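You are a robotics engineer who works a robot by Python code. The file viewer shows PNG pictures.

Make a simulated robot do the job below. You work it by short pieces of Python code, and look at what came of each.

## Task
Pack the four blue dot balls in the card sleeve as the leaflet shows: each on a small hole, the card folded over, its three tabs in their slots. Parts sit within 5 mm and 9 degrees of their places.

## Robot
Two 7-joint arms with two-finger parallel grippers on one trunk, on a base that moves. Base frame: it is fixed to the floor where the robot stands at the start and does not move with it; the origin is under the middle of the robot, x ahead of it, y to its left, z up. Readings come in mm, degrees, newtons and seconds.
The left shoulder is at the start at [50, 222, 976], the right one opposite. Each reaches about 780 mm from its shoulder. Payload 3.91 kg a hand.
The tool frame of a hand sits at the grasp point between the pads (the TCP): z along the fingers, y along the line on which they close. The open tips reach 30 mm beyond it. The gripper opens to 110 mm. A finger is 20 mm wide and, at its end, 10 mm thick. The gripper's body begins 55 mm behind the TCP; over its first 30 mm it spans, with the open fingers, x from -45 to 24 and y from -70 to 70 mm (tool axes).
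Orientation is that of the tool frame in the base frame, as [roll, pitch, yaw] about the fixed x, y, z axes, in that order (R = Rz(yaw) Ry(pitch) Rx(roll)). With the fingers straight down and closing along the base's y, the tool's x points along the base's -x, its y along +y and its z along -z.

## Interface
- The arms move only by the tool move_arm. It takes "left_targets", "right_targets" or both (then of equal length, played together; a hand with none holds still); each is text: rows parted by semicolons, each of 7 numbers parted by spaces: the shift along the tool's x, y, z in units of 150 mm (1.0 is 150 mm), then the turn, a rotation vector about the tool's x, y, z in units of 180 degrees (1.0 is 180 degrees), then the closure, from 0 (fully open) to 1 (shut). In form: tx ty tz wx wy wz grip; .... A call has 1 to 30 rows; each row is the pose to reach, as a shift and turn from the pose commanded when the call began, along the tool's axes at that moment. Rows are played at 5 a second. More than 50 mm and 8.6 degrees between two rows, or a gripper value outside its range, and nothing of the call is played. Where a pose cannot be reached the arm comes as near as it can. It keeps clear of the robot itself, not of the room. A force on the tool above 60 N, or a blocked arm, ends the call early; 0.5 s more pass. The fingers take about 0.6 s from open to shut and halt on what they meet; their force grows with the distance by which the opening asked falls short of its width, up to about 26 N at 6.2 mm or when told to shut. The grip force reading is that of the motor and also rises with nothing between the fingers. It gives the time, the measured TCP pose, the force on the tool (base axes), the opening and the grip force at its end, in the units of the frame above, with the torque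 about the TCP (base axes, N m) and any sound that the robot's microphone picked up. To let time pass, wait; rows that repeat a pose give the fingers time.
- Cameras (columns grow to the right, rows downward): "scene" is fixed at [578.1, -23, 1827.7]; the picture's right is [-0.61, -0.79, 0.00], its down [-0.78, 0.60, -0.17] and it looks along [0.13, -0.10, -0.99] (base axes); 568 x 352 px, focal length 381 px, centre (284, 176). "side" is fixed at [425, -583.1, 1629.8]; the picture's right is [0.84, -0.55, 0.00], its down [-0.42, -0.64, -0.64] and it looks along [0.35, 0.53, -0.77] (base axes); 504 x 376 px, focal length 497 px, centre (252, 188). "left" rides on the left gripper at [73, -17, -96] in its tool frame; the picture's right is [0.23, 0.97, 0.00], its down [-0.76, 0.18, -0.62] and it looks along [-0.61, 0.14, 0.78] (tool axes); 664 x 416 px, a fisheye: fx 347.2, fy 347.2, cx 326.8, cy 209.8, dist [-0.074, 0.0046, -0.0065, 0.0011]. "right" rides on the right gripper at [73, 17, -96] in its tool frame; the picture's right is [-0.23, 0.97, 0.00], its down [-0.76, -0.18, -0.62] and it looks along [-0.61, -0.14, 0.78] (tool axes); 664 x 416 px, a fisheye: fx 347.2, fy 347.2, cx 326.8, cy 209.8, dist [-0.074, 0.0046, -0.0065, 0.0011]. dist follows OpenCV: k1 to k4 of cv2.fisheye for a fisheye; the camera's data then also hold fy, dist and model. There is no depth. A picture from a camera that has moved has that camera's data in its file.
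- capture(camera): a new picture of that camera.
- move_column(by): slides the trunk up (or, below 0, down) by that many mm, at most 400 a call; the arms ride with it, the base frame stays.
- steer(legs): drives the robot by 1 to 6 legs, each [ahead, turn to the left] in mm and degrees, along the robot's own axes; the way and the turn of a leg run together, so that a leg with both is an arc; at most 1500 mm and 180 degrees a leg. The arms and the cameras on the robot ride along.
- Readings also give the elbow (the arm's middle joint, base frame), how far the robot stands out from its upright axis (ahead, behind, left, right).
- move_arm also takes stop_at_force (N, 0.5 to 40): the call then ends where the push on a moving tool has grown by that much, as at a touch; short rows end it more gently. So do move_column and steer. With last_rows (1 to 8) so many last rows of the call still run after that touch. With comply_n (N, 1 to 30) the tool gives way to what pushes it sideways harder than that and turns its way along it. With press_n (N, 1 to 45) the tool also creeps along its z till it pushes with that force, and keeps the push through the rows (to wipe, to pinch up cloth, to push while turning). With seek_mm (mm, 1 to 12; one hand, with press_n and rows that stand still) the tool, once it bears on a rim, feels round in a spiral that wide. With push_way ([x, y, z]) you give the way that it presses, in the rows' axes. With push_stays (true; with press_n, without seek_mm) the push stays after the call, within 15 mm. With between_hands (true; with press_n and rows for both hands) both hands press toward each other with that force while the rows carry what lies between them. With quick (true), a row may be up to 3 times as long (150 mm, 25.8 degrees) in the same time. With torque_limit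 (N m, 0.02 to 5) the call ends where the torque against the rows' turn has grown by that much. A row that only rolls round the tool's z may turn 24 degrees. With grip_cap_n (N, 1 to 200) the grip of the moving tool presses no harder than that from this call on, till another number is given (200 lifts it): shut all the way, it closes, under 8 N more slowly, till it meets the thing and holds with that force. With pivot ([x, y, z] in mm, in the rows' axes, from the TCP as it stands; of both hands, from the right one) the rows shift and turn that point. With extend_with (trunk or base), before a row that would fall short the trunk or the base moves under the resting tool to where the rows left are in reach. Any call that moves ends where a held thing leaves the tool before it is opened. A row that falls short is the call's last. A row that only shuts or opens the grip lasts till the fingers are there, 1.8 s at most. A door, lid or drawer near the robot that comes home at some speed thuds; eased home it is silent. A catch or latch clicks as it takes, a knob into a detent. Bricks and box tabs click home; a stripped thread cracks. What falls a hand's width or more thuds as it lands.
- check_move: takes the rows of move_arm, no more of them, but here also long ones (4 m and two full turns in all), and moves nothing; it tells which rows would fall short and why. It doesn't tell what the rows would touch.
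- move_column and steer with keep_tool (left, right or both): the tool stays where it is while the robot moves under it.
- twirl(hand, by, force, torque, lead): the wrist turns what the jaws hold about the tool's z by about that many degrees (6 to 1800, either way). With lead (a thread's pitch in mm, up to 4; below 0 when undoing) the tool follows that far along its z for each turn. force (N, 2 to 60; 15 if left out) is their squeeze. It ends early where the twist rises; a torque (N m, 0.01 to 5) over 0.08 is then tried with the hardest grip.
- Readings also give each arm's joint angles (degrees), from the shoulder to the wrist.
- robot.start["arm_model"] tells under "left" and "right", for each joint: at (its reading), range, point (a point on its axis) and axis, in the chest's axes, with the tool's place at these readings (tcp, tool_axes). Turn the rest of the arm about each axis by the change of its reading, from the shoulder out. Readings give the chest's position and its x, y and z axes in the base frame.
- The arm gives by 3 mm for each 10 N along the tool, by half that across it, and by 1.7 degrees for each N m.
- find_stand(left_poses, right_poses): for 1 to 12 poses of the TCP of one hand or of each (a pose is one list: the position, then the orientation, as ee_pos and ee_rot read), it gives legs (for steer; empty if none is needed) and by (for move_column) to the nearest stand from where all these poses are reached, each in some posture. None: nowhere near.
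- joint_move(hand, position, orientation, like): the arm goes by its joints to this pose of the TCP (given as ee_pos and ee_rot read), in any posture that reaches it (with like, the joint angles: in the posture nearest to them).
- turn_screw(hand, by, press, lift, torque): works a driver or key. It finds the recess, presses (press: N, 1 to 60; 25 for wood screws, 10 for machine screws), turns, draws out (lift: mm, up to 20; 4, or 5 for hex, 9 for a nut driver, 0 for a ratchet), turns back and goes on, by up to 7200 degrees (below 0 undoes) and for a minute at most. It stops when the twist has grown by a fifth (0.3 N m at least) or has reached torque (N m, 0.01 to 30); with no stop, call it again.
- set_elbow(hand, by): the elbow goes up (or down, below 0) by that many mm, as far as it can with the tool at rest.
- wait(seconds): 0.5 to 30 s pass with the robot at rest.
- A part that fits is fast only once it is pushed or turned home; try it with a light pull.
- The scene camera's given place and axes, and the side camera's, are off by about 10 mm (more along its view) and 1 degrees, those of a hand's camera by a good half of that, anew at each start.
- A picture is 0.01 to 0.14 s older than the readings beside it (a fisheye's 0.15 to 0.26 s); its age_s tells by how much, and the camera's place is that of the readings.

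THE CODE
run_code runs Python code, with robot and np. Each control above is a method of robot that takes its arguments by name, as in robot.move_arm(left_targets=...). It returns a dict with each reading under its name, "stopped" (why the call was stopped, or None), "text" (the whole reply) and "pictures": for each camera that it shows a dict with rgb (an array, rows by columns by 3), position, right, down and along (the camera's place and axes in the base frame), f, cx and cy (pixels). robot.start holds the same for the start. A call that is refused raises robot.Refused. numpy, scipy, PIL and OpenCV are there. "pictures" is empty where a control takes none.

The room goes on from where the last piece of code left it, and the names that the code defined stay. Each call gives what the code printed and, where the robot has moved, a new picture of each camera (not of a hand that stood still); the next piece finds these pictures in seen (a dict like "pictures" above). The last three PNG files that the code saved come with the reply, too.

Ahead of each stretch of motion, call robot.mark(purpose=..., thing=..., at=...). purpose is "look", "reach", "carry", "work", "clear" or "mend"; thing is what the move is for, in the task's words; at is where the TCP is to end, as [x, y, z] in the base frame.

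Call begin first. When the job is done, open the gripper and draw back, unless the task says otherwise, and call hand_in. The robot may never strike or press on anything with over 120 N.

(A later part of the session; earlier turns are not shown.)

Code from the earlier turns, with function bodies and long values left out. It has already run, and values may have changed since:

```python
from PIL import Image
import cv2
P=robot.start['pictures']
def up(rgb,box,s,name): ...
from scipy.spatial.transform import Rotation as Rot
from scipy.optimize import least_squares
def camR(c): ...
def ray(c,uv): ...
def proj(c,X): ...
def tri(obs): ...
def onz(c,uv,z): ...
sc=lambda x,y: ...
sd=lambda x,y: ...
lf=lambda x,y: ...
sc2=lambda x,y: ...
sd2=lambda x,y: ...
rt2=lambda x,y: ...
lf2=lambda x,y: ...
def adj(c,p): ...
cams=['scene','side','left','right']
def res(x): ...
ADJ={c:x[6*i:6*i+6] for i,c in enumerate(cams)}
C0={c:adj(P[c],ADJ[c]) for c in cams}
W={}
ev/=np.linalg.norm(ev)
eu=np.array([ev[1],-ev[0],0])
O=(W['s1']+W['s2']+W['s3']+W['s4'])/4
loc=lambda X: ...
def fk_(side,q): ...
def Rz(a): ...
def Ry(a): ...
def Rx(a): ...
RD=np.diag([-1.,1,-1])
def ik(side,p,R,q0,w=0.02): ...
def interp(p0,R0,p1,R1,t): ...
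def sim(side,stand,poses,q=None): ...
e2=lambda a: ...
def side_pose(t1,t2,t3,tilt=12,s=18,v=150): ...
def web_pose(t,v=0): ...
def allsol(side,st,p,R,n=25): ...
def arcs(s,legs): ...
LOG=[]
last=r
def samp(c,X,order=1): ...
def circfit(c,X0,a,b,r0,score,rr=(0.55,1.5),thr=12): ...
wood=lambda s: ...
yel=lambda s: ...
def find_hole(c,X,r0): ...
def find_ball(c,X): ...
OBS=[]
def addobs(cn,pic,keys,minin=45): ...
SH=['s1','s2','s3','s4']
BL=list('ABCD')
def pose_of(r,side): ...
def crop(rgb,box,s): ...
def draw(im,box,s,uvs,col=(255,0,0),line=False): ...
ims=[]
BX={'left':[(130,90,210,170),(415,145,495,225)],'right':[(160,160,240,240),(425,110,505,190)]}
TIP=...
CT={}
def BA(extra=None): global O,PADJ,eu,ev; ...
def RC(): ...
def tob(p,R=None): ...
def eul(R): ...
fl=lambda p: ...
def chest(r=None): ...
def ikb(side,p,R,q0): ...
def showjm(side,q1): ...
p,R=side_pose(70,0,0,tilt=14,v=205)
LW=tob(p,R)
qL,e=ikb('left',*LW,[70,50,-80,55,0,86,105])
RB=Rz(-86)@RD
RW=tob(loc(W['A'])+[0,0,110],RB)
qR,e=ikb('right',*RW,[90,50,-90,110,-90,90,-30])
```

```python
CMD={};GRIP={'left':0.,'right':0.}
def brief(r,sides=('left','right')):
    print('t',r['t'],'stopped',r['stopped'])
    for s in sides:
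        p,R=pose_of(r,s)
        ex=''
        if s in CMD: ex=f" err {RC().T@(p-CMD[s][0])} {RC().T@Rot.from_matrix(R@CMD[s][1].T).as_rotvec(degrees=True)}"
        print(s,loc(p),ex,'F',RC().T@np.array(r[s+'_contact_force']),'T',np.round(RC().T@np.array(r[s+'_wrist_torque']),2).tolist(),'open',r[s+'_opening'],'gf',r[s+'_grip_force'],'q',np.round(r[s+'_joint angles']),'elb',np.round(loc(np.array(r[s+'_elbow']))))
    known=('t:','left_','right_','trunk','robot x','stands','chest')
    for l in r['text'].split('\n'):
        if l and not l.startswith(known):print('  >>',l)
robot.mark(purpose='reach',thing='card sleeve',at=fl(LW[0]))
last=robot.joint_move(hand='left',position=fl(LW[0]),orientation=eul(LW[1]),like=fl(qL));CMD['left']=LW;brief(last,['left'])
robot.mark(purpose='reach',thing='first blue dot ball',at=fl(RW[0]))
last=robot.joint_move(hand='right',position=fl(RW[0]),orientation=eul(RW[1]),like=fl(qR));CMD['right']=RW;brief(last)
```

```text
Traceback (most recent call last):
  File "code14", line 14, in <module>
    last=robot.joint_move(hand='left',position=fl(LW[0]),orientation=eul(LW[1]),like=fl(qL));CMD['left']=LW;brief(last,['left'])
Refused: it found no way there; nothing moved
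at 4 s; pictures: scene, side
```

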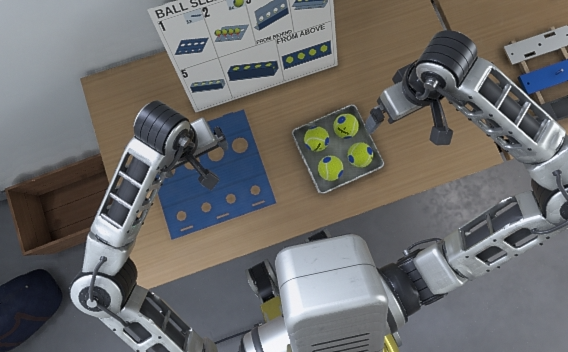

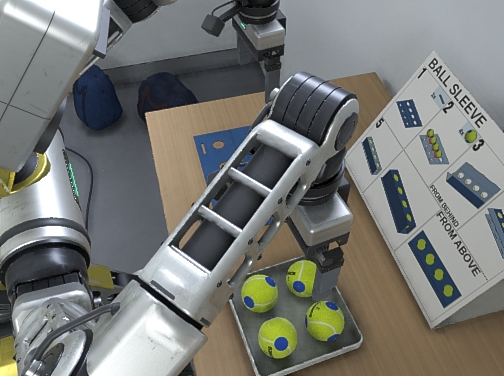

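```python
def avgpose(side,n=8):
    rs=[robot.capture(camera='scene') for _ in range(n)]
    if side+'_ee_pos' not in rs[0]: return pose_of(last,side)
    ps=[pose_of(r,side) for r in rs];print(np.std([p for p,R in ps],0))
    return np.mean([p for p,R in ps],0),Rot.from_matrix([R for p,R in ps]).mean().as_matrix()
CMD['left']=avgpose('left',2);CMD['right']=pose_of(last,'right')
def rows(side,poses):
    p0,R0=CMD[side];out=[];prev=np.zeros(3)
    for p,R,g in poses:
        t=R0.T@(p-p0)/150;w=Rot.from_matrix(R0.T@R).as_rotvec()/np.pi
        n=np.linalg.norm(w)
        if n>1e-6:
            w2=w*(n-2)/n
            if np.linalg.norm(w2-prev)<np.linalg.norm(w-prev):w=w2
        prev=w
        out.append(' '.join('%.5f'%a for a in [*t,*w,min(1,max(0,g))]))
    return '; '.join(out)
def jpath(side,q1,n,g=0):
    q0=np.array(last[side+'_joint angles']);c,Rc=chest();out=[]
    for t in np.linspace(0,1,n+1)[1:]:
        p,R,pts=fk_(side,q0+(q1-q0)*t);out.append((c+Rc@p,Rot.from_matrix(Rc@R).as_matrix(),g))
    return out
def check(side,poses):
    r=robot.check_move(**{side+'_targets':rows(side,poses)});print(r['text']);return r
r=check('left',jpath('left',qL,16))
print(r.keys())
```

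```text
every row is in reach
dict_keys(['stopped', 'text', 'every row is in reach', 'pictures'])
at 4 s; pictures: scene, side
```

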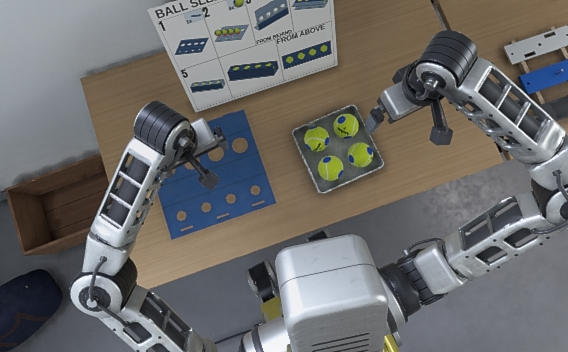

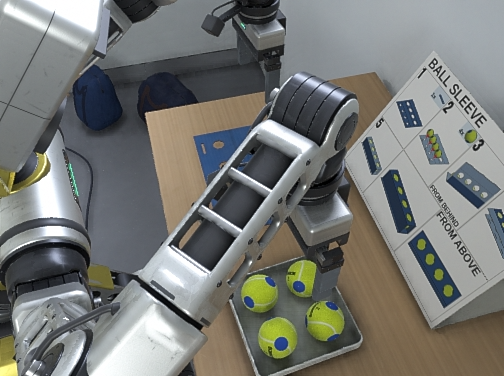

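```python
def steps(side,poses):
    pp=[CMD[side]]+[(p,R) for p,R,g in poses]
    return np.array([[np.linalg.norm(b[0]-a[0]),np.degrees(Rot.from_matrix(a[1].T@b[1]).magnitude())] for a,b in zip(pp,pp[1:])])
def play(left=None,right=None,**kw):
    global last
    a={}
    for s,ps in(('left',left),('right',right)):
        if ps is not None:a[s+'_targets']=rows(s,ps)
    r=robot.move_arm(**a,**kw);last=r;LOG.append(dict(r=r,pics=r['pictures']))
    for s,ps in(('left',left),('right',right)):
        if ps is not None:
            CMD[s]=(ps[-1][0],ps[-1][1]);GRIP[s]=ps[-1][2]
    brief(r,[s for s,ps in(('left',left),('right',right)) if ps is not None])
    if r['stopped']:
        for s,ps in(('left',left),('right',right)):
            if ps is not None: CMD[s]=pose_of(r,s)
    return r
gw=lambda w:1-w/110
fold=[(*tob(*side_pose(*t,tilt=14)),1) for t in [(70,0,0),(70,20,20),(72,40,40),(75,55,55),(80,70,70),(85,82,82),(90,90,90)]]
r=check('left',jpath('left',qL,12)+fold)
ps=jpath('left',qL,30);ps=[(p,R,gw(60)*min(1,(i+1)/15)) for i,(p,R,g) in enumerate(ps)]
print(steps('left',ps).max(0))
if 'every row' in r['text'] and steps('left',ps)[:,1].max()<8.6:
    robot.mark(purpose='reach',thing='card sleeve',at=fl(LW[0]))
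    play(left=ps)
    robot.mark(purpose='reach',thing='first blue dot ball',at=fl(RW[0]))
    last=robot.joint_move(hand='right',position=fl(RW[0]),orientation=eul(RW[1]),like=fl(qR));CMD['right']=RW;brief(last)
```

```text
every row is in reach
[15.   9.4]
at 4 s; pictures: scene, side
```

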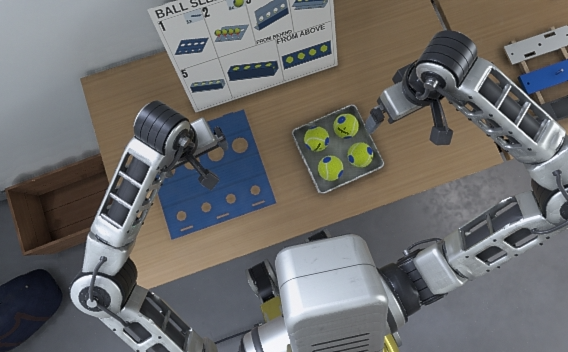

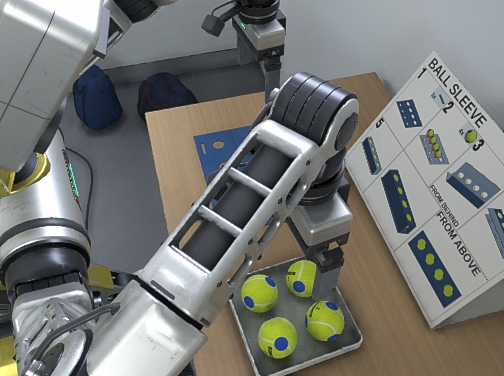

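```python
ps=jpath('left',qL,34);ps=[(p,R,gw(60)*min(1,(i+1)/17)) for i,(p,R,g) in enumerate(ps)]
robot.mark(purpose='reach',thing='card sleeve',at=fl(LW[0]))
r=play(left=ps[:19])
if not r['stopped']: r=play(left=ps[19:])
Image.fromarray(LOG[-2]['pics']['left']['rgb']).resize((1328,832),Image.LANCZOS).save('a.png')
if not r['stopped']:
    robot.mark(purpose='reach',thing='first blue dot ball',at=fl(RW[0]))
    last=robot.joint_move(hand='right',position=fl(RW[0]),orientation=eul(RW[1]),like=fl(qR));CMD['right']=RW;brief(last)
```

```text
t 8.6 stopped None
left [ 67.2  57.2 217. ]  err [-1.1 -0.5  0.9] [0.1 0.1 0. ] F [ 0.7 -0.3  0.5] T [-0.01, -0.04, -0.02] open 60.1 gf 0.0 q [ 104.   34. -106.   56.  -11.  102.   -6.] elb [-141.  253.  293.]
  >> left joints allow a turn about the tool's z of: [180.0, -190.0]
t 12.2 stopped None
left [ 87.7 204.2 168.6]  err [ 0.6 -0.8  1.6] [ 0.  -0.   0.1] F [ 0.1  0.1 -0.2] T [0.01, -0.02, 0.0] open 60.1 gf 0.0 q [  89.   48. -119.   46.   31.  102.   91.] elb [-189.  307.  222.]
  >> left joints allow a turn about the tool's z of: [280.0, -80.0]
Traceback (most recent call last):
  File "code17", line 6, in <module>
    Image.fromarray(LOG[-2]['pics']['left']['rgb']).resize((1328,832),Image.LANCZOS).save('a.png')
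                    ~~~~~~~~~~~~~~~^^^^^^^^
KeyError: 'left'
at 12 s; pictures: scene, left, side
```

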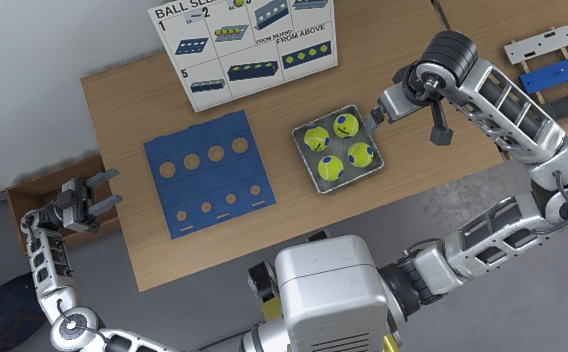

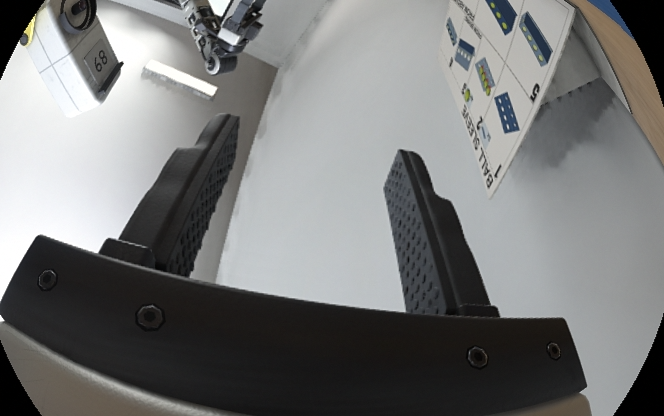

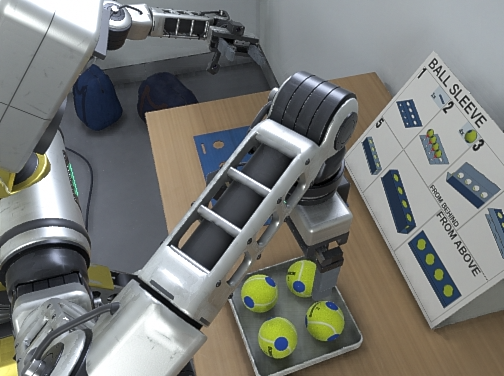

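```python
robot.mark(purpose='reach',thing='first blue dot ball',at=fl(RW[0]))
last=robot.joint_move(hand='right',position=fl(RW[0]),orientation=eul(RW[1]),like=fl(qR));CMD['right']=RW;brief(last)
```

```text
t 16.4 stopped None
left [ 87.7 204.1 168.7]  err [ 0.6 -0.9  1.7] [-0.  -0.1 -0.1] F [-1.  -0.3  0.2] T [0.01, 0.0, 0.03] open 60.1 gf 0.1 q [  89.   48. -120.   46.   31.  103.   91.] elb [-187.  308.  226.]
right [ -13.6 -309.4  146.7]  err [1.6 0.1 1.3] [-0.2  0.1  0.1] F [-0.3 -1.  -0.7] T [0.01, 0.01, -0.02] open 109.9 gf 0.0 q [ 99.  56. -80. 122. -76. 102. -18.] elb [-100. -577.  269.]
at 16 s; pictures: scene, right, side
```

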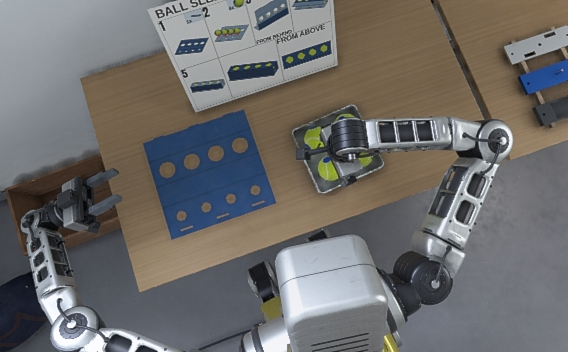

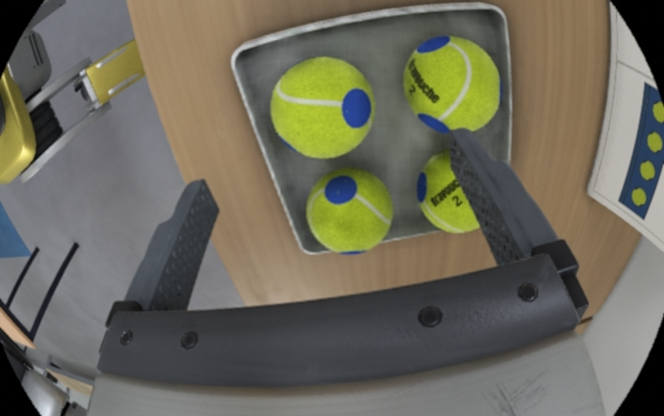

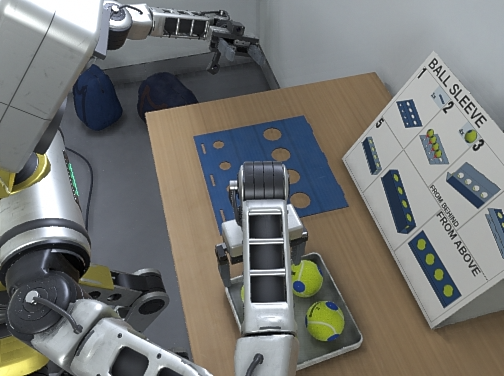

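```python
PA=seen['right']
addobs('right',PA,['A','B','C'],35)
BA()
def cam(n,pic=None):
    pic=pic or seen[n];c=adj(pic,ADJ[n])
    return adj(c,PADJ[id(pic)]) if id(pic) in PADJ else c
def ortho(c,org,a,b,ra,rb,s):
    A,B=np.meshgrid(np.arange(ra[0],ra[1],1/s),np.arange(rb[0],rb[1],1/s))
    return samp(c,org+A[...,None]*a+B[...,None]*b,3).clip(0,255).astype(np.uint8)
ims=[]
for c in [cam('right',PA),cam('scene',P['scene'])]:
    im=ortho(c,tob([0,0,24]),-ev,-eu,(240,460),(-140,80),3)
    for k in BL:
        q=loc(W[k])
        for sg in(-1,1):
            T=np.array([[a,sg*b,0] for a,b in[(-10,37),(10,37),(10,47),(-10,47),(-10,37)]])@RB.T+q
            draw(im,(240,-140),3,np.c_[-T[:,1],-T[:,0]],line=True)
    ims.append(im)
Image.fromarray(np.hstack(ims)).save('a.png')
for tl in (0,12):
    check('right',[(*tob(loc(W['A'])+[0,0,21],RB),0),(*tob(loc(W['A'])+[0,0,100],RB),0),(*tob([0,100,120],Rx(tl)@RB),0),(*tob([0,104,54],Rx(tl)@RB),0)])
```

```text
right A [-2.  -0.   0.4] 33.0 70 
right B [-1.3  0.5 -0.5] 32.8 41 
right C [-2.7  0.1  0.7] 33.0 61 
scene [-6.31, -3.62, 12.44, -0.18, -0.25, -0.13]
side [-3.35, -7.32, 7.44, 0.16, -0.51, -0.12]
left [5.16, 1.48, 12.82, -0.21, -0.39, -0.09]
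right [-0.18, -2.95, -5.09, 0.12, 0.25, -0.33]
[  9.8  55.8  29.8 799.4] sd z 1.7079320275445868 sd pt [0.7 0.6 1.7] rms 0.38670414166233763
O [771.7  62.5 799.4] -17.910967143286857
A [ 662.2 -227.   834.9] [ -15.2 -309.1   35.5]
B [ 745.7 -246.4  834.9] [  70.3 -302.    35.5]
C [ 642.3 -311.1  834.7] [  -8.3 -395.3   35.3]
D [ 726.5 -330.4  834.8] [  77.8 -387.7   35.4]
b1 [928.5 120.8 799.4] [131.3 103.7  -0. ]
b2 [907.2  55.1 799.4] [131.3  34.6   0. ]
b3 [886.  -10.7 799.3] [131.3 -34.5  -0. ]
b4 [864.7 -76.4 799.3] [ 131.3 -103.6   -0. ]
cFL [1029.4  132.3  803.2] [223.8 145.7   3.8]
cFR [ 940.8 -146.2  801.1] [ 225.1 -146.6    1.7]
cNL [767.1 218.4 798.6] [-52.3 146.9  -0.8]
cNR [677.7 -60.9 798.7] [ -51.5 -146.4   -0.7]
l1 [768.6 169.1 799.4] [-35.7 100.4   0. ]
l2 [737.7  73.4 799.4] [-35.7  -0.1   0. ]
l3 [706.8 -21.9 799.4] [ -35.8 -100.3    0. ]
s1 [803.6 161.3 799.4] [ -0.  103.8   0. ]
s2 [782.3  95.5 799.4] [-0.  34.7  0. ]
s3 [761.   29.5 799.4] [  0.  -34.6  -0. ]
s4 [739.8 -36.2 799.4] [   0.  -103.8   -0. ]
right hand would fall short: row 3, 4 (row 3: joint 2 at its end (1 is at the shoulder); short by 19.0 mm and 0.0 degrees; no clear posture reaches the last pose from here; it does with the base 100.0 mm ahead and 0.0 to the left; it does with the tool turned by [15.0, -4.0, 0.0] degrees about the base axes; with extend_with the robot looks for a place from which the rows are in reach)
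every row is in reach
at 16 s; pictures: scene, side, a.png
```

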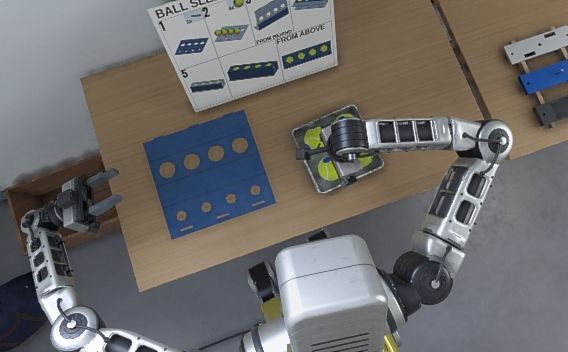

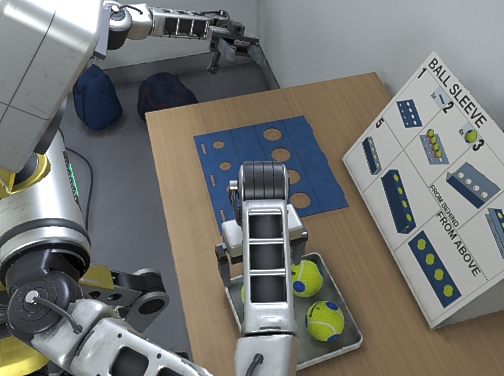

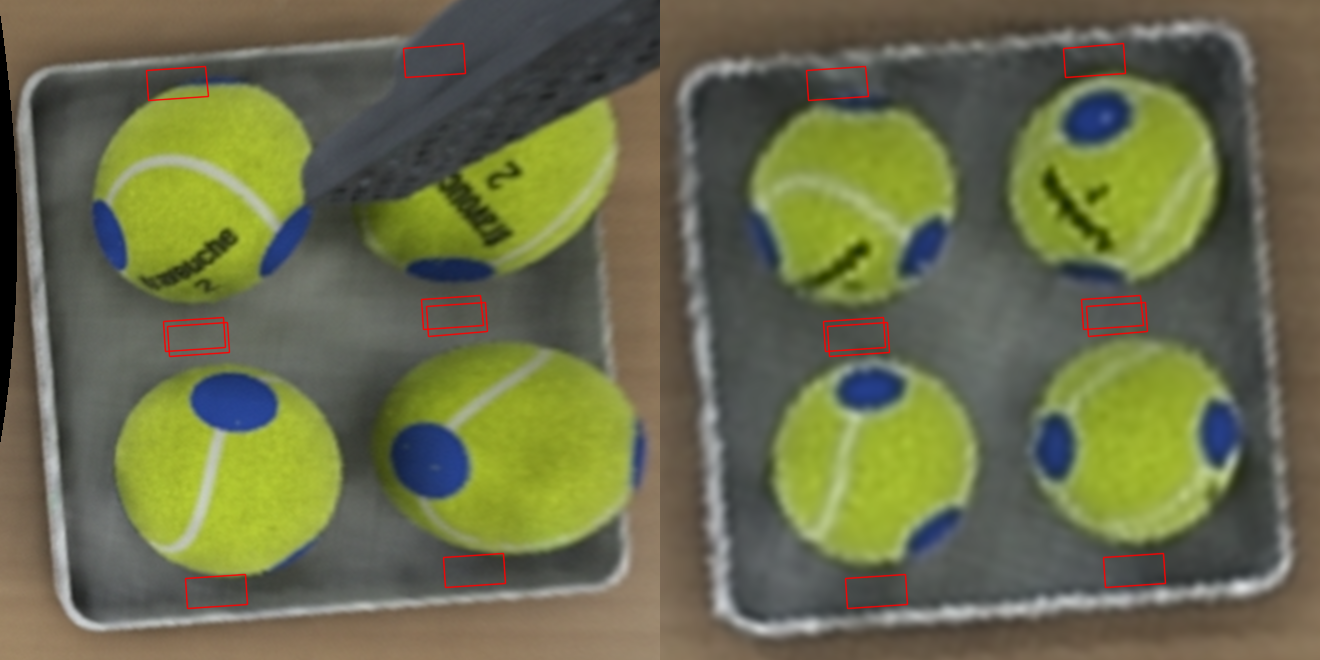

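```python
from scipy.spatial.transform import Slerp
def path(side,way,n=None,v=32,blend=45,start=None):
    """way: list of (p_local,R_local,opening); rounded corners, eased ends"""
    p0,R0=start or CMD[side]
    Ps=[p0]+[tob(w[0]) for w in way];Rs=[R0]+[RC()@w[1] for w in way];Gs=[GRIP[side]]+[gw(w[2]) for w in way]
    d=[max(np.linalg.norm(b-a),np.degrees(Rot.from_matrix(Ra.T@Rb).magnitude())*v/7.5,1e-3) for a,b,Ra,Rb in zip(Ps,Ps[1:],Rs,Rs[1:])]
    S=np.r_[0,np.cumsum(d)];sl=Slerp(S,Rot.from_matrix(Rs));Ps=np.array(Ps)
    lin=lambda s:np.array([np.interp(s,S,Ps[:,k]) for k in range(3)])
    def at(s):
        for i in range(1,len(S)-1):
            b=min(blend,d[i-1]*.5,d[i]*.5)
            if abs(s-S[i])<b:
                t=(s-S[i]+b)/(2*b);sa,sb=S[i]-b+t*b,S[i]+t*b
                return interp(lin(sa),sl(sa).as_matrix(),lin(sb),sl(sb).as_matrix(),t)
        return lin(s),sl(s).as_matrix()
    n=n or int(np.ceil(S[-1]/v))+3
    w=np.minimum(1,np.minimum(np.arange(n)+.7,n-np.arange(n)-.5)/3);ss=np.minimum(np.cumsum(w)/w.sum()*S[-1],S[-1])
    return [(*at(s),float(np.interp(s,S,Gs))) for s in ss]
def hold(ps,opening,n=1): return [(ps[-1][0],ps[-1][1],gw(opening))]*n
DZ=20.5
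def pick(k,via=()):
    q=loc(W[k])
    robot.mark(purpose='reach',thing='blue dot ball',at=fl(tob(q+[0,0,DZ])))
    ps=path('right',list(via)+[(q+[0,0,DZ+48],RB,74),(q+[0,0,DZ],RB,74)],v=32 if via else 22)
    return play(right=ps+hold(ps,74,1)+hold(ps,59,1))
def seat(h,tl,z=33):
    R=Rx(tl)@RB;return loc(W[h])*[1,1,0]+[0,0,z]-DZ*R[:,2],R
def carry(k,h,tl,z=33):
    q=loc(W[k]);p,R=seat(h,tl,z)
    robot.mark(purpose='carry',thing='blue dot ball onto its small hole',at=fl(tob(seat(h,tl)[0])))
    ps=path('right',[(q+[0,0,DZ+85],RB,59),(np.r_[p[:2],q[2]+DZ+70],R,59),(p,R,59)],v=38)
    return play(right=ps)
r=pick('A')
if not r['stopped'] and 60<r['right_opening']<68: r=carry('A','s1',13,z=45)
```

```text
t 18.7 stopped None
right [ -14.6 -310.    56.8]  err [ 0.6 -0.9  0.8] [-0.   0.1  0. ] F [-0.8  0.8 -0.6] T [-0.0, 0.04, 0.0] open 64.2 gf 23.3 q [ 89.  58. -87. 126. -89.  92. -18.] elb [-104. -585.  236.]
  >> right joints allow a turn about the tool's z of: [190.0, -150.0]
t 22.6 stopped None
right [-0.1 98.2 64. ]  err [-0.1 -0.9 -1. ] [-0.1 -0.1 -0. ] F [-0.5  0.7 -1.3] T [-0.01, 0.02, 0.0] open 64.2 gf 22.8 q [ 91. -16. -88.  61. -89.  79.  -9.] elb [ -46. -231.  242.]
  >> right joints allow a turn about the tool's z of: [180.0, -160.0]
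at 23 s; pictures: scene, right, side
```

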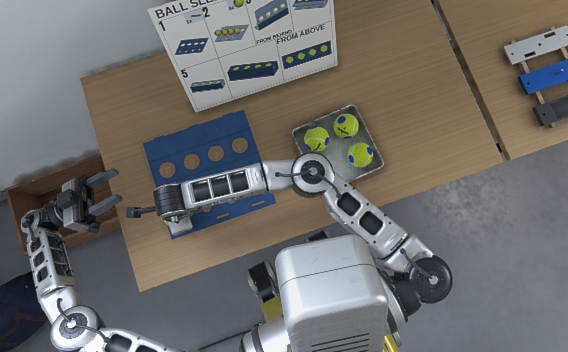

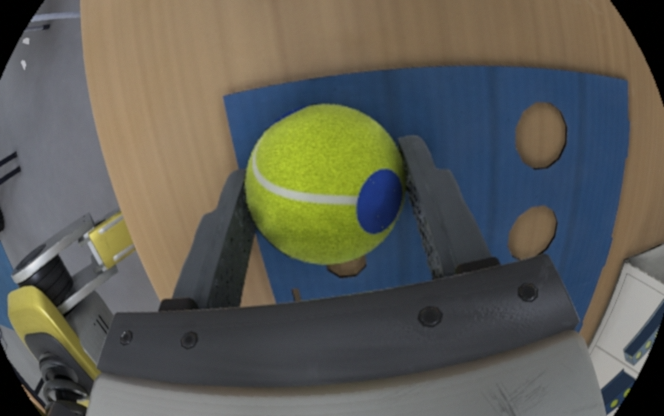

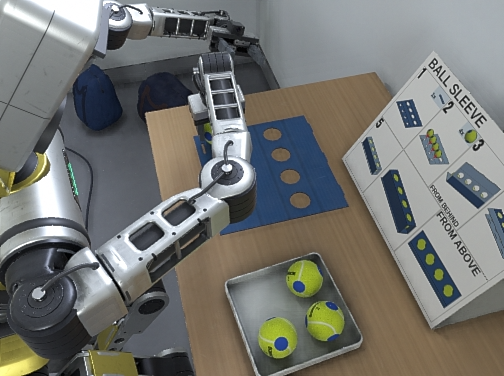

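```python
PB=seen['right'];c=cam('right')
def ball3d(c,X):
    f=find_ball(c,X);d=f[0]-c['position'];D=np.linalg.norm(d);al=np.arctan(f[1]/D)
    return c['position']+d/D*RBALL/np.sin(al),f[2]
RBALL=32.7
Xb,n=ball3d(c,tob([0,103,45]));p,R=pose_of(last,'right')
print('ball',loc(Xb),n,'in tool',R.T@(Xb-p))
for k in ['b1','b2']:
    f=find_hole(c,W[k],22);print(k,loc(f[0])-loc(W[k]),f[1:])
for uv in [(223.5,96),(628,80)]:print(loc(onz(c,uv,O[2])))
im=ortho(c,tob([0,0,1]),eu,-ev,(-70,250),(-165,-10),4.5)
for u in(-51.7,35.8,95.3,167,225):draw(im,(-70,-165),4.5,[(u,-160),(u,-135)],line=True)
draw(im,(-70,-165),4.5,[(-60,-146.5),(240,-146.5)],line=True)
Image.fromarray(im).save('a.png')
```

```text
ball [ -0.2 104.4  45. ] 60 in tool [ 1.8 -0.  19.9]
b1 [-1.3 -0.1  0. ] (np.float64(20.890752321686808), 72)
b2 [-1.4  1.1  0. ] (np.float64(20.711661542447306), 72)
[-50.9 145.4   0. ]
[225.  145.8   0. ]
at 23 s; pictures: a.png
```

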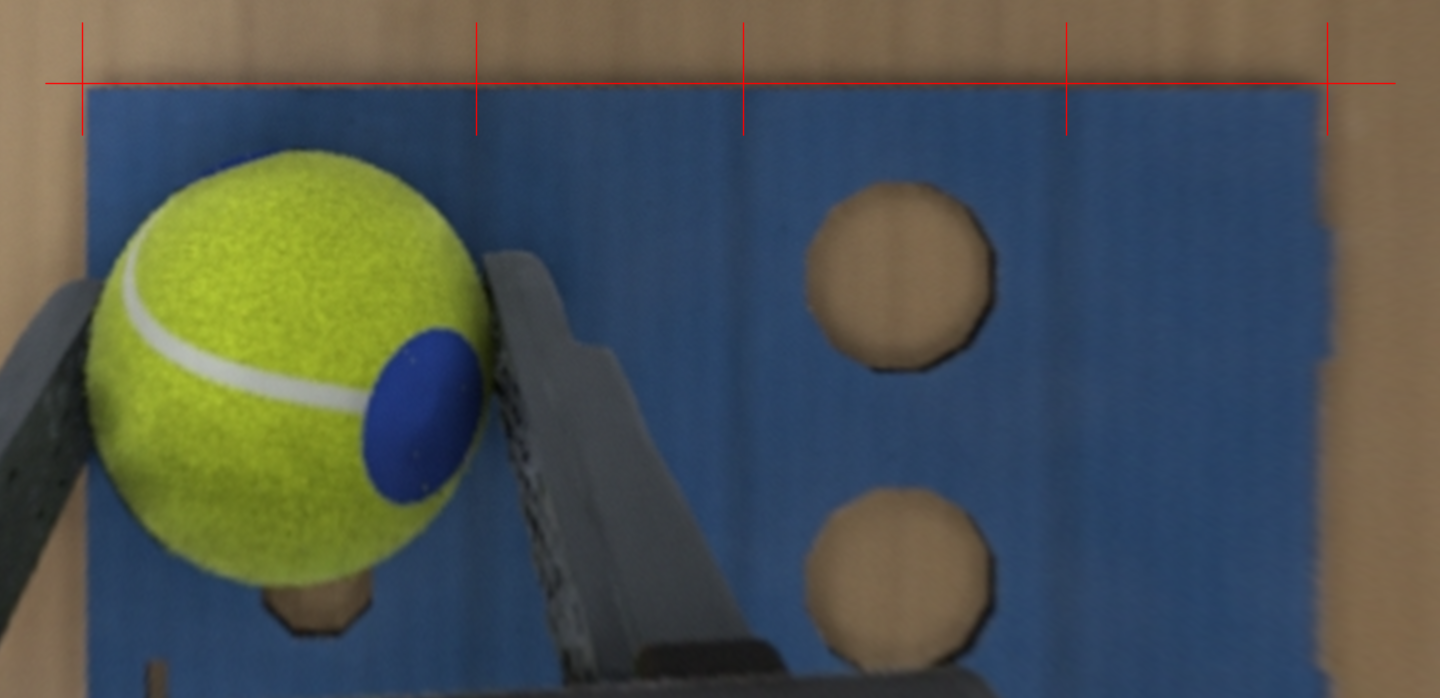

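```python
p,R=seat('s1',13,31.5);p=p+[0.3,-0.8,0]
robot.mark(purpose='carry',thing='blue dot ball onto its small hole',at=fl(tob(p)))
r=play(right=path('right',[(p,R,59)],n=4),stop_at_force=3)
def release_and_pick(k):
    p,R=CMD['right'];q=loc(p);Rl=RC().T@R
    robot.mark(purpose='clear',thing='blue dot ball',at=fl(p))
    play(right=[(p,R,gw(68)),(p,R,gw(74))])
    pic=robot.capture(camera='right')['pictures']['right']
    print('ball at',loc(ball3d(cam('right',pic),p+DZ*R[:,2])[0]))
    b=loc(W[k])
    return pick(k,via=[(q+[0,-8,75],Rl,74),(b+[0,0,DZ+80],RB,74)])
r=release_and_pick('B')
```

```text
t 24.3 stopped stopped in row 4 (right hand): the force on the tool changed by as much as was asked; the commanded pose now lies on the row's line, as far along as the tool got
right [ 1.6 97.1 52.7]  err [ 1.3 -1.3  1.2] [-0.1 -0.1 -0. ] F [-1.2  0.5 -0.2] T [0.04, -0.02, -0.01] open 64.2 gf 22.5 q [ 90. -16. -89.  61. -90.  78.  -9.] elb [ -45. -229.  236.]
  >> right joints allow a turn about the tool's z of: [180.0, -160.0]
  >> stopped in row 4 (right hand): the force on the tool changed by as much as was asked; the commanded pose now lies on the row's line, as far along as the tool got
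t 25.1 stopped None
right [ 0.8 98.2 52.2]  err [-0.8  1.1 -0.5] [-0.   0.1  0. ] F [-0.3  0.7  0.2] T [-0.01, 0.01, 0.01] open 73.9 gf 0.1 q [ 90. -16. -89.  61. -90.  78.  -9.] elb [ -45. -229.  236.]
  >> right joints allow a turn about the tool's z of: [180.0, -160.0]
ball at [ -1.  103.6  33. ]
t 30.6 stopped None
right [  69.1 -300.1   55.3]  err [-1.2  1.8 -0.7] [ 0.1 -0.1  0.1] F [0.5 0.5 0.4] T [0.02, -0.03, 0.0] open 64.2 gf 22.7 q [ 90.  50. -88. 106. -90.  92. -30.] elb [ -72. -550.  235.]
  >> right joints allow a turn about the tool's z of: [200.0, -140.0]
at 31 s; pictures: scene, right, side
```

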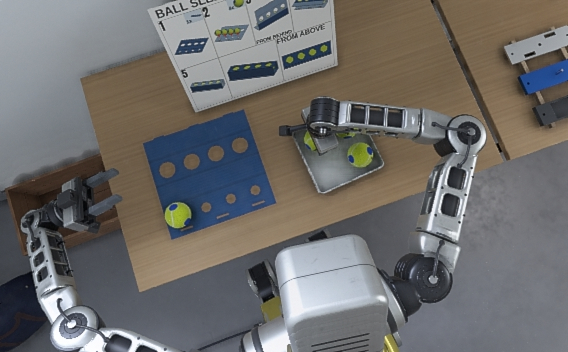

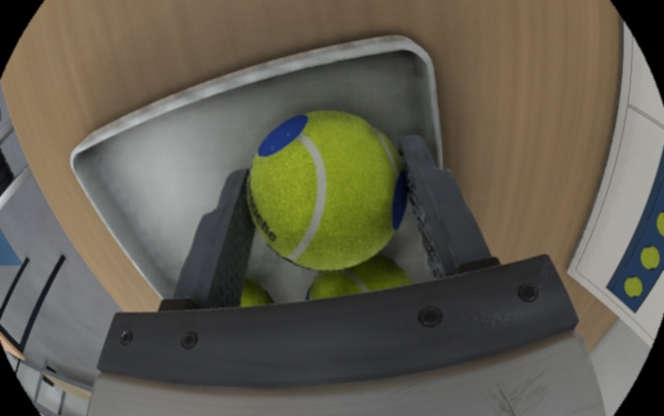

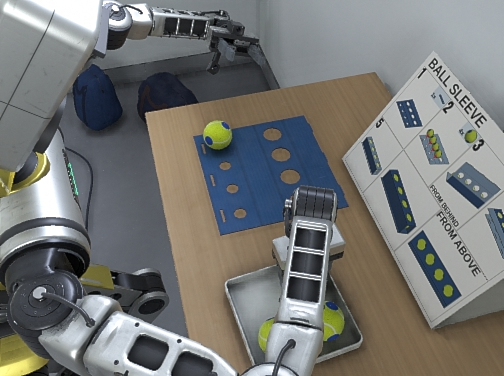

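```python
CMD['right']=(CMD['right'][0]+RC()@[-1.0,1.4,-0.6],CMD['right'][1])
def inhand():
    pic=robot.capture(camera='right')['pictures']['right']
    c=adj(CT['right'],ADJ['right']);c['rgb']=pic['rgb']
    X,n=ball3d(c,np.array([0,0,20.]));print('in hand',X,n);return X
def cardcheck(keys,cn='scene'):
    c=adj(robot.capture(camera=cn)['pictures'][cn],ADJ[cn])
    for k in keys:
        f=find_hole(c,W[k],13.5 if k[0]=='s' else 22)
        print(k,None if f is None else (loc(f[0])-loc(W[k]),f[2]),end='; ')
    print()
cardcheck(['s2','s3','s4','b1','b4'])
def carry(k,h,tl,z=32.6):
    X=inhand();assert abs(X[0])<5 and abs(X[2]-20)<4
    q=loc(W[k]);R=Rx(tl)@RB;p=loc(W[h])*[1,1,0]+[0,-0.4,z]-R@[X[0],0,X[2]]
    robot.mark(purpose='carry',thing='blue dot ball onto its small hole',at=fl(tob(p)))
    ps=path('right',[(q+[0,0,DZ+70],RB,59),(np.r_[p[0],p[1]-14,q[2]+DZ+58],R,59),(p+[0,-1,4],R,59)],v=38)
    return play(right=ps+[(*tob(p,R),gw(59))])
r=carry('B','s2',4)
```

```text
s2 (array([-0.2, -0.2,  0. ]), 69); s3 (array([-0., -0.,  0.]), 72); s4 (array([-0.3, -0.1,  0. ]), 68); b1 (array([0.3, 0.3, 0. ]), 71); b4 (array([0.2, 0. , 0. ]), 72); 
in hand [-3.1 -0.  19.7] 35
t 34.4 stopped None
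right [ 0.8 36.6 53.8]  err [1.1 0.7 1.4] [0.  0.1 0. ] F [ 0.1 -1.   0. ] T [-0.03, 0.02, -0.02] open 64.2 gf 22.9 q [ 90.  -9. -90.  71. -89.  86.  -6.] elb [ -26. -264.  236.]
  >> right joints allow a turn about the tool's z of: [180.0, -160.0]
at 34 s; pictures: scene, right, side
```

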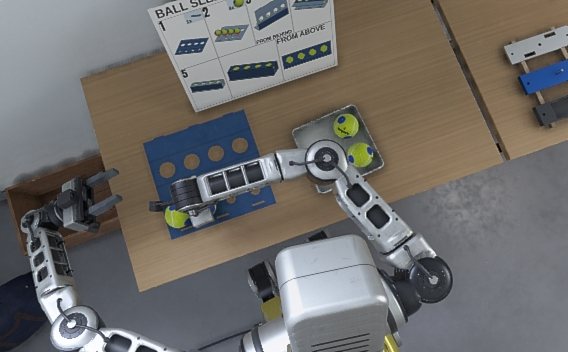

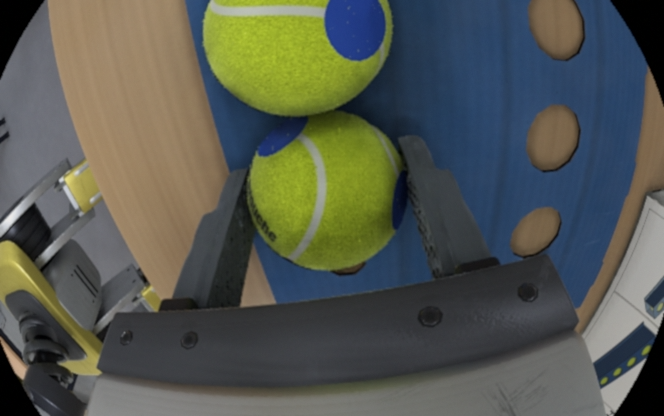

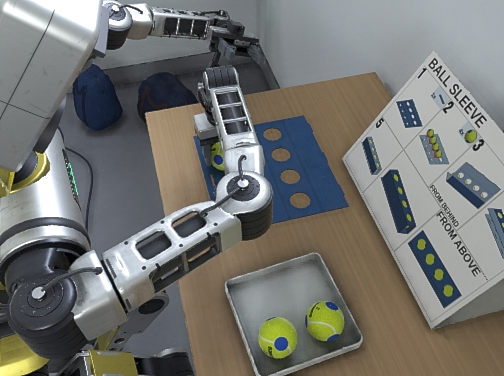

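```python
PC=seen['right']
r=release_and_pick('C')
cardcheck(['s3','s4','b1','b4'])
if not r['stopped'] and 60<r['right_opening']<68: r=carry('C','s3',0)
```

```text
t 35.2 stopped None
right [ 0.8 36.7 53.8]  err [1.  0.7 1.4] [0.  0.1 0. ] F [ 0.1  0.4 -1.2] T [0.02, -0.03, 0.03] open 74.1 gf 0.0 q [ 90.  -9. -90.  71. -89.  86.  -6.] elb [ -26. -264.  236.]
  >> right joints allow a turn about the tool's z of: [180.0, -160.0]
ball at [ 0.2 33.  33.3]
t 40.7 stopped None
right [  -9.  -394.9   56.9]  err [-0.8  0.3  1.1] [0.3 0.1 0.1] F [ 0.  -0.7 -0.1] T [0.01, -0.02, -0.02] open 64.4 gf 22.4 q [ 85.  74. -82. 126. -89.  93. -35.] elb [-168. -631.  231.]
  >> right joints allow a turn about the tool's z of: [200.0, -130.0]
s3 (array([0. , 0.1, 0. ]), 72); s4 (array([-0.1,  0.1,  0. ]), 71); b1 (array([0.3, 0.3, 0. ]), 71); b4 (array([0.2, 0. , 0. ]), 72); 
in hand [-0.  -0.1 20.5] 56
t 44.6 stopped None
right [  0.9 -33.9  54. ]  err [0.9 1.1 0.9] [-0.1  0.2  0.1] F [ 0.4 -0.2 -0.8] T [0.01, -0.01, 0.01] open 64.4 gf 22.9 q [ 91.   3. -90.  86. -89.  90.  -3.] elb [ -12. -321.  242.]
  >> right joints allow a turn about the tool's z of: [170.0, -170.0]
at 45 s; pictures: scene, right, side
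```

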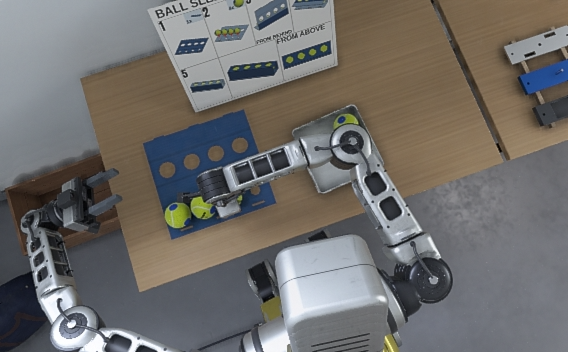

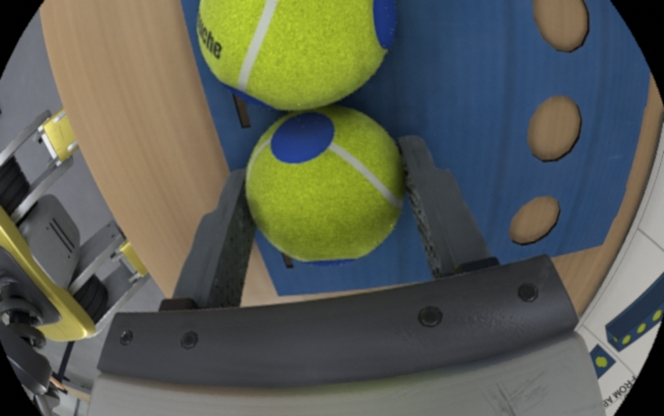

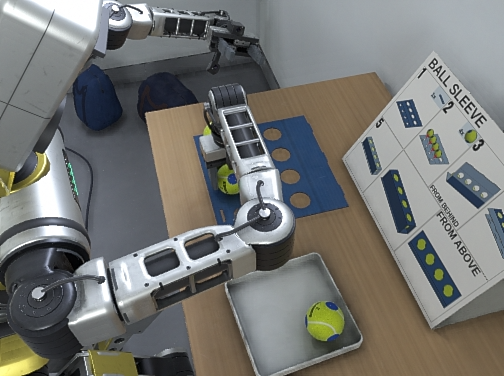

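```python
PD=seen['right']
r=release_and_pick('D')
cardcheck(['s4','b1','b4'])
if not r['stopped'] and 60<r['right_opening']<68: r=carry('D','s4',0,z=32.2)
```

```text
t 45.5 stopped None
right [  0.9 -34.   53.7]  err [0.9 1.  0.6] [-0.1  0.2  0.1] F [ 0.4 -0.2 -0.7] T [-0.03, 0.01, -0.02] open 74.1 gf 0.2 q [ 91.   3. -90.  86. -89.  90.  -3.] elb [ -12. -325.  242.]
  >> right joints allow a turn about the tool's z of: [170.0, -170.0]
ball at [  0.  -34.5  31.9]
t 50.3 stopped None
right [  78.3 -387.3   55.7]  err [ 0.5  0.4 -0.2] [-0.   0.2  0.1] F [-0.6 -0.5 -0.4] T [0.0, -0.01, -0.02] open 64.5 gf 22.8 q [ 87.  62. -85. 105. -90.  93. -43.] elb [-119. -597.  233.]
  >> right joints allow a turn about the tool's z of: [210.0, -130.0]
s4 (array([-0. ,  0.1,  0. ]), 72); b1 (array([0.3, 0.3, 0. ]), 71); b4 (array([0.2, 0.1, 0. ]), 72); 
in hand [-0.6  0.1 18.8] 54
t 53.5 stopped None
right [   0.2 -104.8   51.9]  err [ 0.2 -1.2  0.9] [-0.1  0.1  0.1] F [-0.5 -1.2  3.4] T [-0.08, -0.01, 0.0] open 64.5 gf 23.1 q [ 90.  16. -89. 100. -90.  91.  -3.] elb [ -12. -392.  235.]
  >> right joints allow a turn about the tool's z of: [170.0, -170.0]
at 54 s; pictures: scene, right, side
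```

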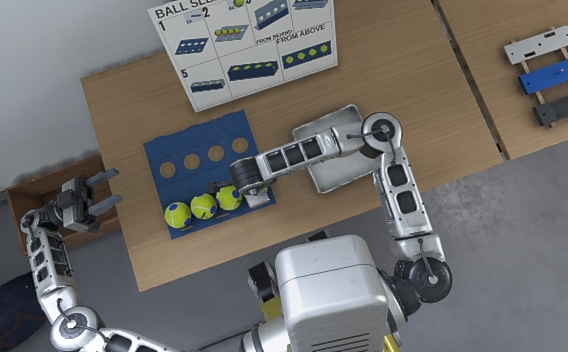

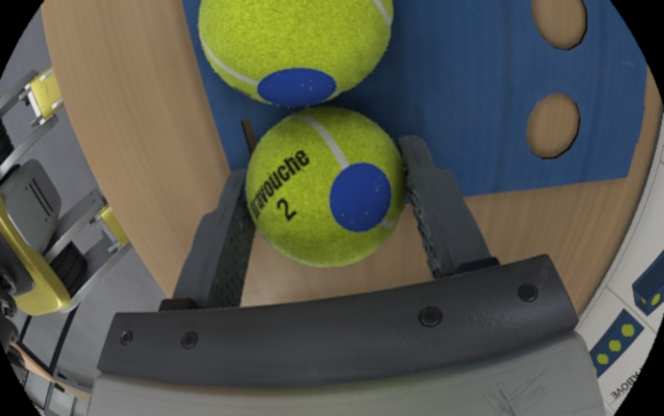

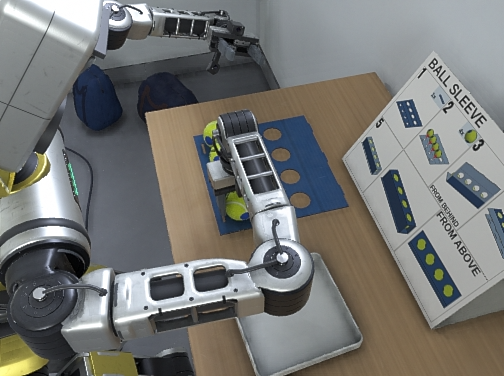

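```python
PE=seen['right']
addobs('right',PB,['b1','b2']);addobs('right',PC,['b2','b3']);addobs('right',PD,['b3','b4']);addobs('right',PE,['b4'])
BA()
import io
def prof(c,v0,v1,z=1.2):
    A,B=np.meshgrid(np.arange(-60,240,.25),np.arange(v0,v1,.5))
    return A[0],samp(c,tob([0,0,z])+A[...,None]*eu+B[...,None]*ev).mean(0)
for nm,c,v0,v1 in [('L1',cam('left',LOG[1]['pics']['left']),20,140),('L2',cam('left',LOG[2]['pics']['left']),0,140),('R2',cam('right',LOG[2]['pics']['right']),-140,0),('side',cam('side',P['side']),-140,140),('scene',cam('scene',P['scene']),-140,140)]:
    u,s=prof(c,v0,v1);out=[]
    for u0 in(35.5,95,167):
        m=np.abs(u-u0)<8;y=s[m,2];y=y-np.linspace(y[:6].mean(),y[-6:].mean(),len(y));w=np.maximum(-y-0.4*(-y).max(),0);out.append((u[m]*w).sum()/w.sum())
    for a,b,u0 in[(40,75,-51),(40,75,225),(92,108,229)]:
        u,s=prof(c,a,b);m=np.abs(u-u0)<6;g=np.abs(np.gradient(s[:,0]-s[:,2]))[m];w=np.maximum(g-.4*g.max(),0);out.append((u[m]*w).sum()/w.sum())
    u,s=prof(c,92,108);m=np.abs(u+36)<7;y=(s[:,0]-s[:,2])[m];y-=y.min();k=u[m][y>.5*y.max()];out+=[k.min(),k.max()]
    print(nm,np.array(out))
Image.fromarray(ortho(cam('left',LOG[1]['pics']['left']),tob([0,0,1.2]),eu,-ev,(-65,245),(-155,40),4.5)).save('a.png')
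def web_pose(t,v=0,dz=0):
    return np.array([35.8,v,0])+Ry(-t)@np.array([95.4,0,28.8+dz]),Ry(-t)@Rz(180)@RD
for v in (0,-69.2):
    check('right',[(*tob([20,-100,120],Rz(-110)@RD),0),(*tob(*web_pose(0,v,50)),0)]+[(*tob(*web_pose(t,v)),0) for t in(0,20,40,60,75)])
```

```text
right b1 [-1.3  0.3  0. ] 20.9 72 
right b2 [-1.   1.5  0. ] 20.7 72 
right b2 [ 0.6 -1.7  0. ] 21.1 72 
right b3 [ 0.5 -1.9  0. ] 20.9 72 
right b3 [0.5 0.1 0. ] 21.0 72 
right b4 [0.5 0.2 0. ] 20.8 72 
right b4 [-1.2  1.7  0. ] 20.7 72 
scene [-6.88, -3.53, 12.77, -0.18, -0.21, -0.14]
side [-3.31, -7.54, 7.64, 0.13, -0.51, -0.12]
left [5.23, 1.44, 13.14, -0.17, -0.41, -0.1]
right [-0.14, -3.07, -5.0, 0.11, 0.24, -0.34]
[  9.8  55.8  30.  798.9] sd z 1.4290557708461133 sd pt [0.4 0.5 1.4] rms 0.42088307151647164
O [771.6  62.4 798.9] -17.894049895812145
A [ 662.1 -227.1  834.6] [ -15.3 -309.1   35.7]
B [ 745.7 -246.5  834.5] [  70.3 -302.    35.6]
C [ 642.2 -311.2  834.5] [  -8.4 -395.3   35.6]
D [ 726.4 -330.5  834.6] [  77.7 -387.8   35.7]
b1 [928.3 120.5 799. ] [131.2 103.4   0.1]
b2 [907.2  55.  798.9] [131.3  34.6  -0. ]
b3 [886.  -10.8 798.8] [131.4 -34.5  -0.1]
b4 [864.7 -76.5 798.8] [ 131.2 -103.6   -0.1]
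cFL [1029.4  132.2  802.6] [223.8 145.6   3.7]
cFR [ 940.8 -146.3  800.7] [ 225.1 -146.7    1.8]
cNL [767.  218.3 798.1] [-52.3 146.9  -0.8]
cNR [677.6 -61.  798.3] [ -51.5 -146.3   -0.6]
l1 [768.5 169.  798.9] [-35.7 100.4   0. ]
l2 [737.6  73.3 798.9] [-35.7  -0.1   0. ]
l3 [706.8 -22.  798.9] [ -35.8 -100.3    0. ]
s1 [803.5 161.2 798.9] [ -0.  103.8  -0. ]
s2 [782.2  95.4 798.9] [-0.  34.7  0. ]
s3 [761.   29.5 798.9] [  0.  -34.6  -0. ]
s4 [739.7 -36.3 798.9] [  -0.  -103.8    0. ]
code26:14: RuntimeWarning: invalid value encountered in scalar divide
  u,s=prof(c,a,b);m=np.abs(u-u0)<6;g=np.abs(np.gradient(s[:,0]-s[:,2]))[m];w=np.maximum(g-.4*g.max(),0);out.append((u[m]*w).sum()/w.sum())
L1 [ 36.1  95.2 167.4   nan 224.8 228.  -38.8 -33.8]
L2 [ 36.1  95.2 167.5   nan 224.7 228.  -39.  -33.2]
R2 [ 36.   95.2 167.3 -51.5 224.4 227.6 -39.8 -32.2]
side [ 36.   95.3 167.5 -51.8 224.7 228.1 -39.8 -32.8]
scene [ 36.   95.2 167.5 -51.6 224.8 228.1 -40.  -32.5]
every row is in reach
every row is in reach
at 54 s; pictures: scene, side, a.png
```

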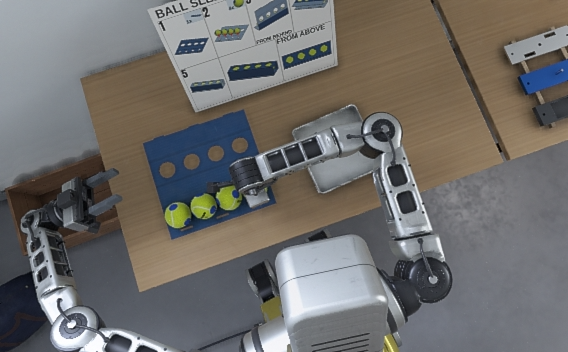

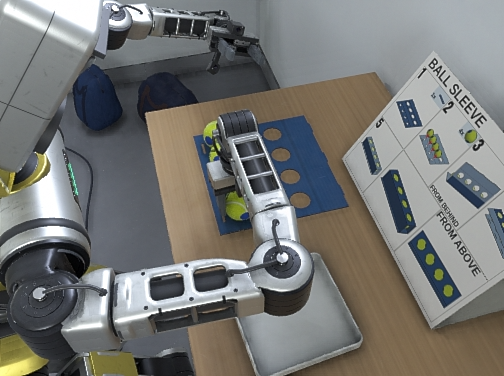

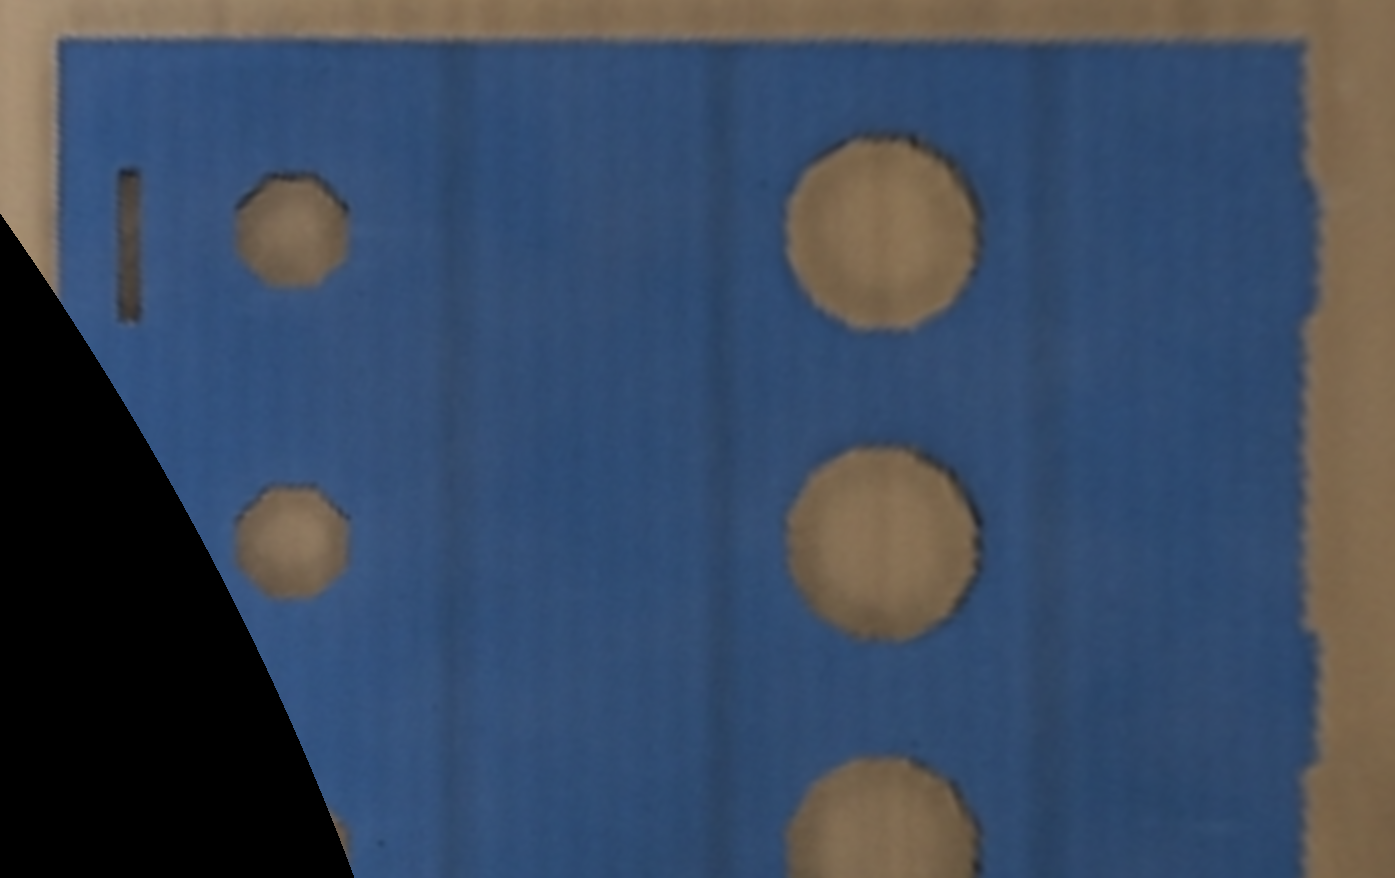

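```python
U1,LB,LT,LF,LTAB=36.1,59.1,72.2,57.4,60.6
def web_pose(t,v=0,dz=0):
    return np.array([U1,v,0])+Ry(-t)@np.array([95.2,0,28.5+dz]),Ry(-t)@Rz(180)@RD
p,R=CMD['right'];q=loc(p)
robot.mark(purpose='clear',thing='blue dot ball',at=fl(p))
play(right=[(p,R,gw(68)),(p,R,gw(74))])
robot.mark(purpose='reach',thing='card sleeve, strip between the middle large holes',at=fl(tob(web_pose(0)[0])))
pw,Rw=web_pose(0,0,10)
ps=path('right',[(q+[0,0,72],RB,74),(np.array([55,-70,125]),Rz(-120)@RD,70),(pw+[0,0,35],Rz(-179.9)@RD,52),(pw,Rw,52)],v=26,blend=22)
print(len(ps),steps('right',ps).max(0))
r=play(right=ps)
```

```text
t 54.3 stopped None
right [   0.7 -103.8   51.7]  err [ 0.8 -0.3  0.2] [-0.2  0.1  0.1] F [-1.2 -0.6 -1.1] T [-0.01, 0.02, 0.01] open 74.3 gf 0.1 q [ 90.  16. -89. 100. -90.  91.  -2.] elb [ -10. -392.  236.]
  >> right joints allow a turn about the tool's z of: [170.0, -170.0]
20 [22.6  7.3]
t 58.8 stopped None
right [130.1  -1.7  40.4]  err [-1.2 -1.7  1.9] [-0.   0.1  0.1] F [ 0.9 -0.2  0.5] T [-0.02, 0.03, -0.03] open 52.5 gf 0.0 q [ 90. -16. -92.  33. -89.  89.  57.] elb [ -44. -230.  236.]
  >> right joints allow a turn about the tool's z of: [110.0, -230.0]
at 59 s; pictures: scene, right, side
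```

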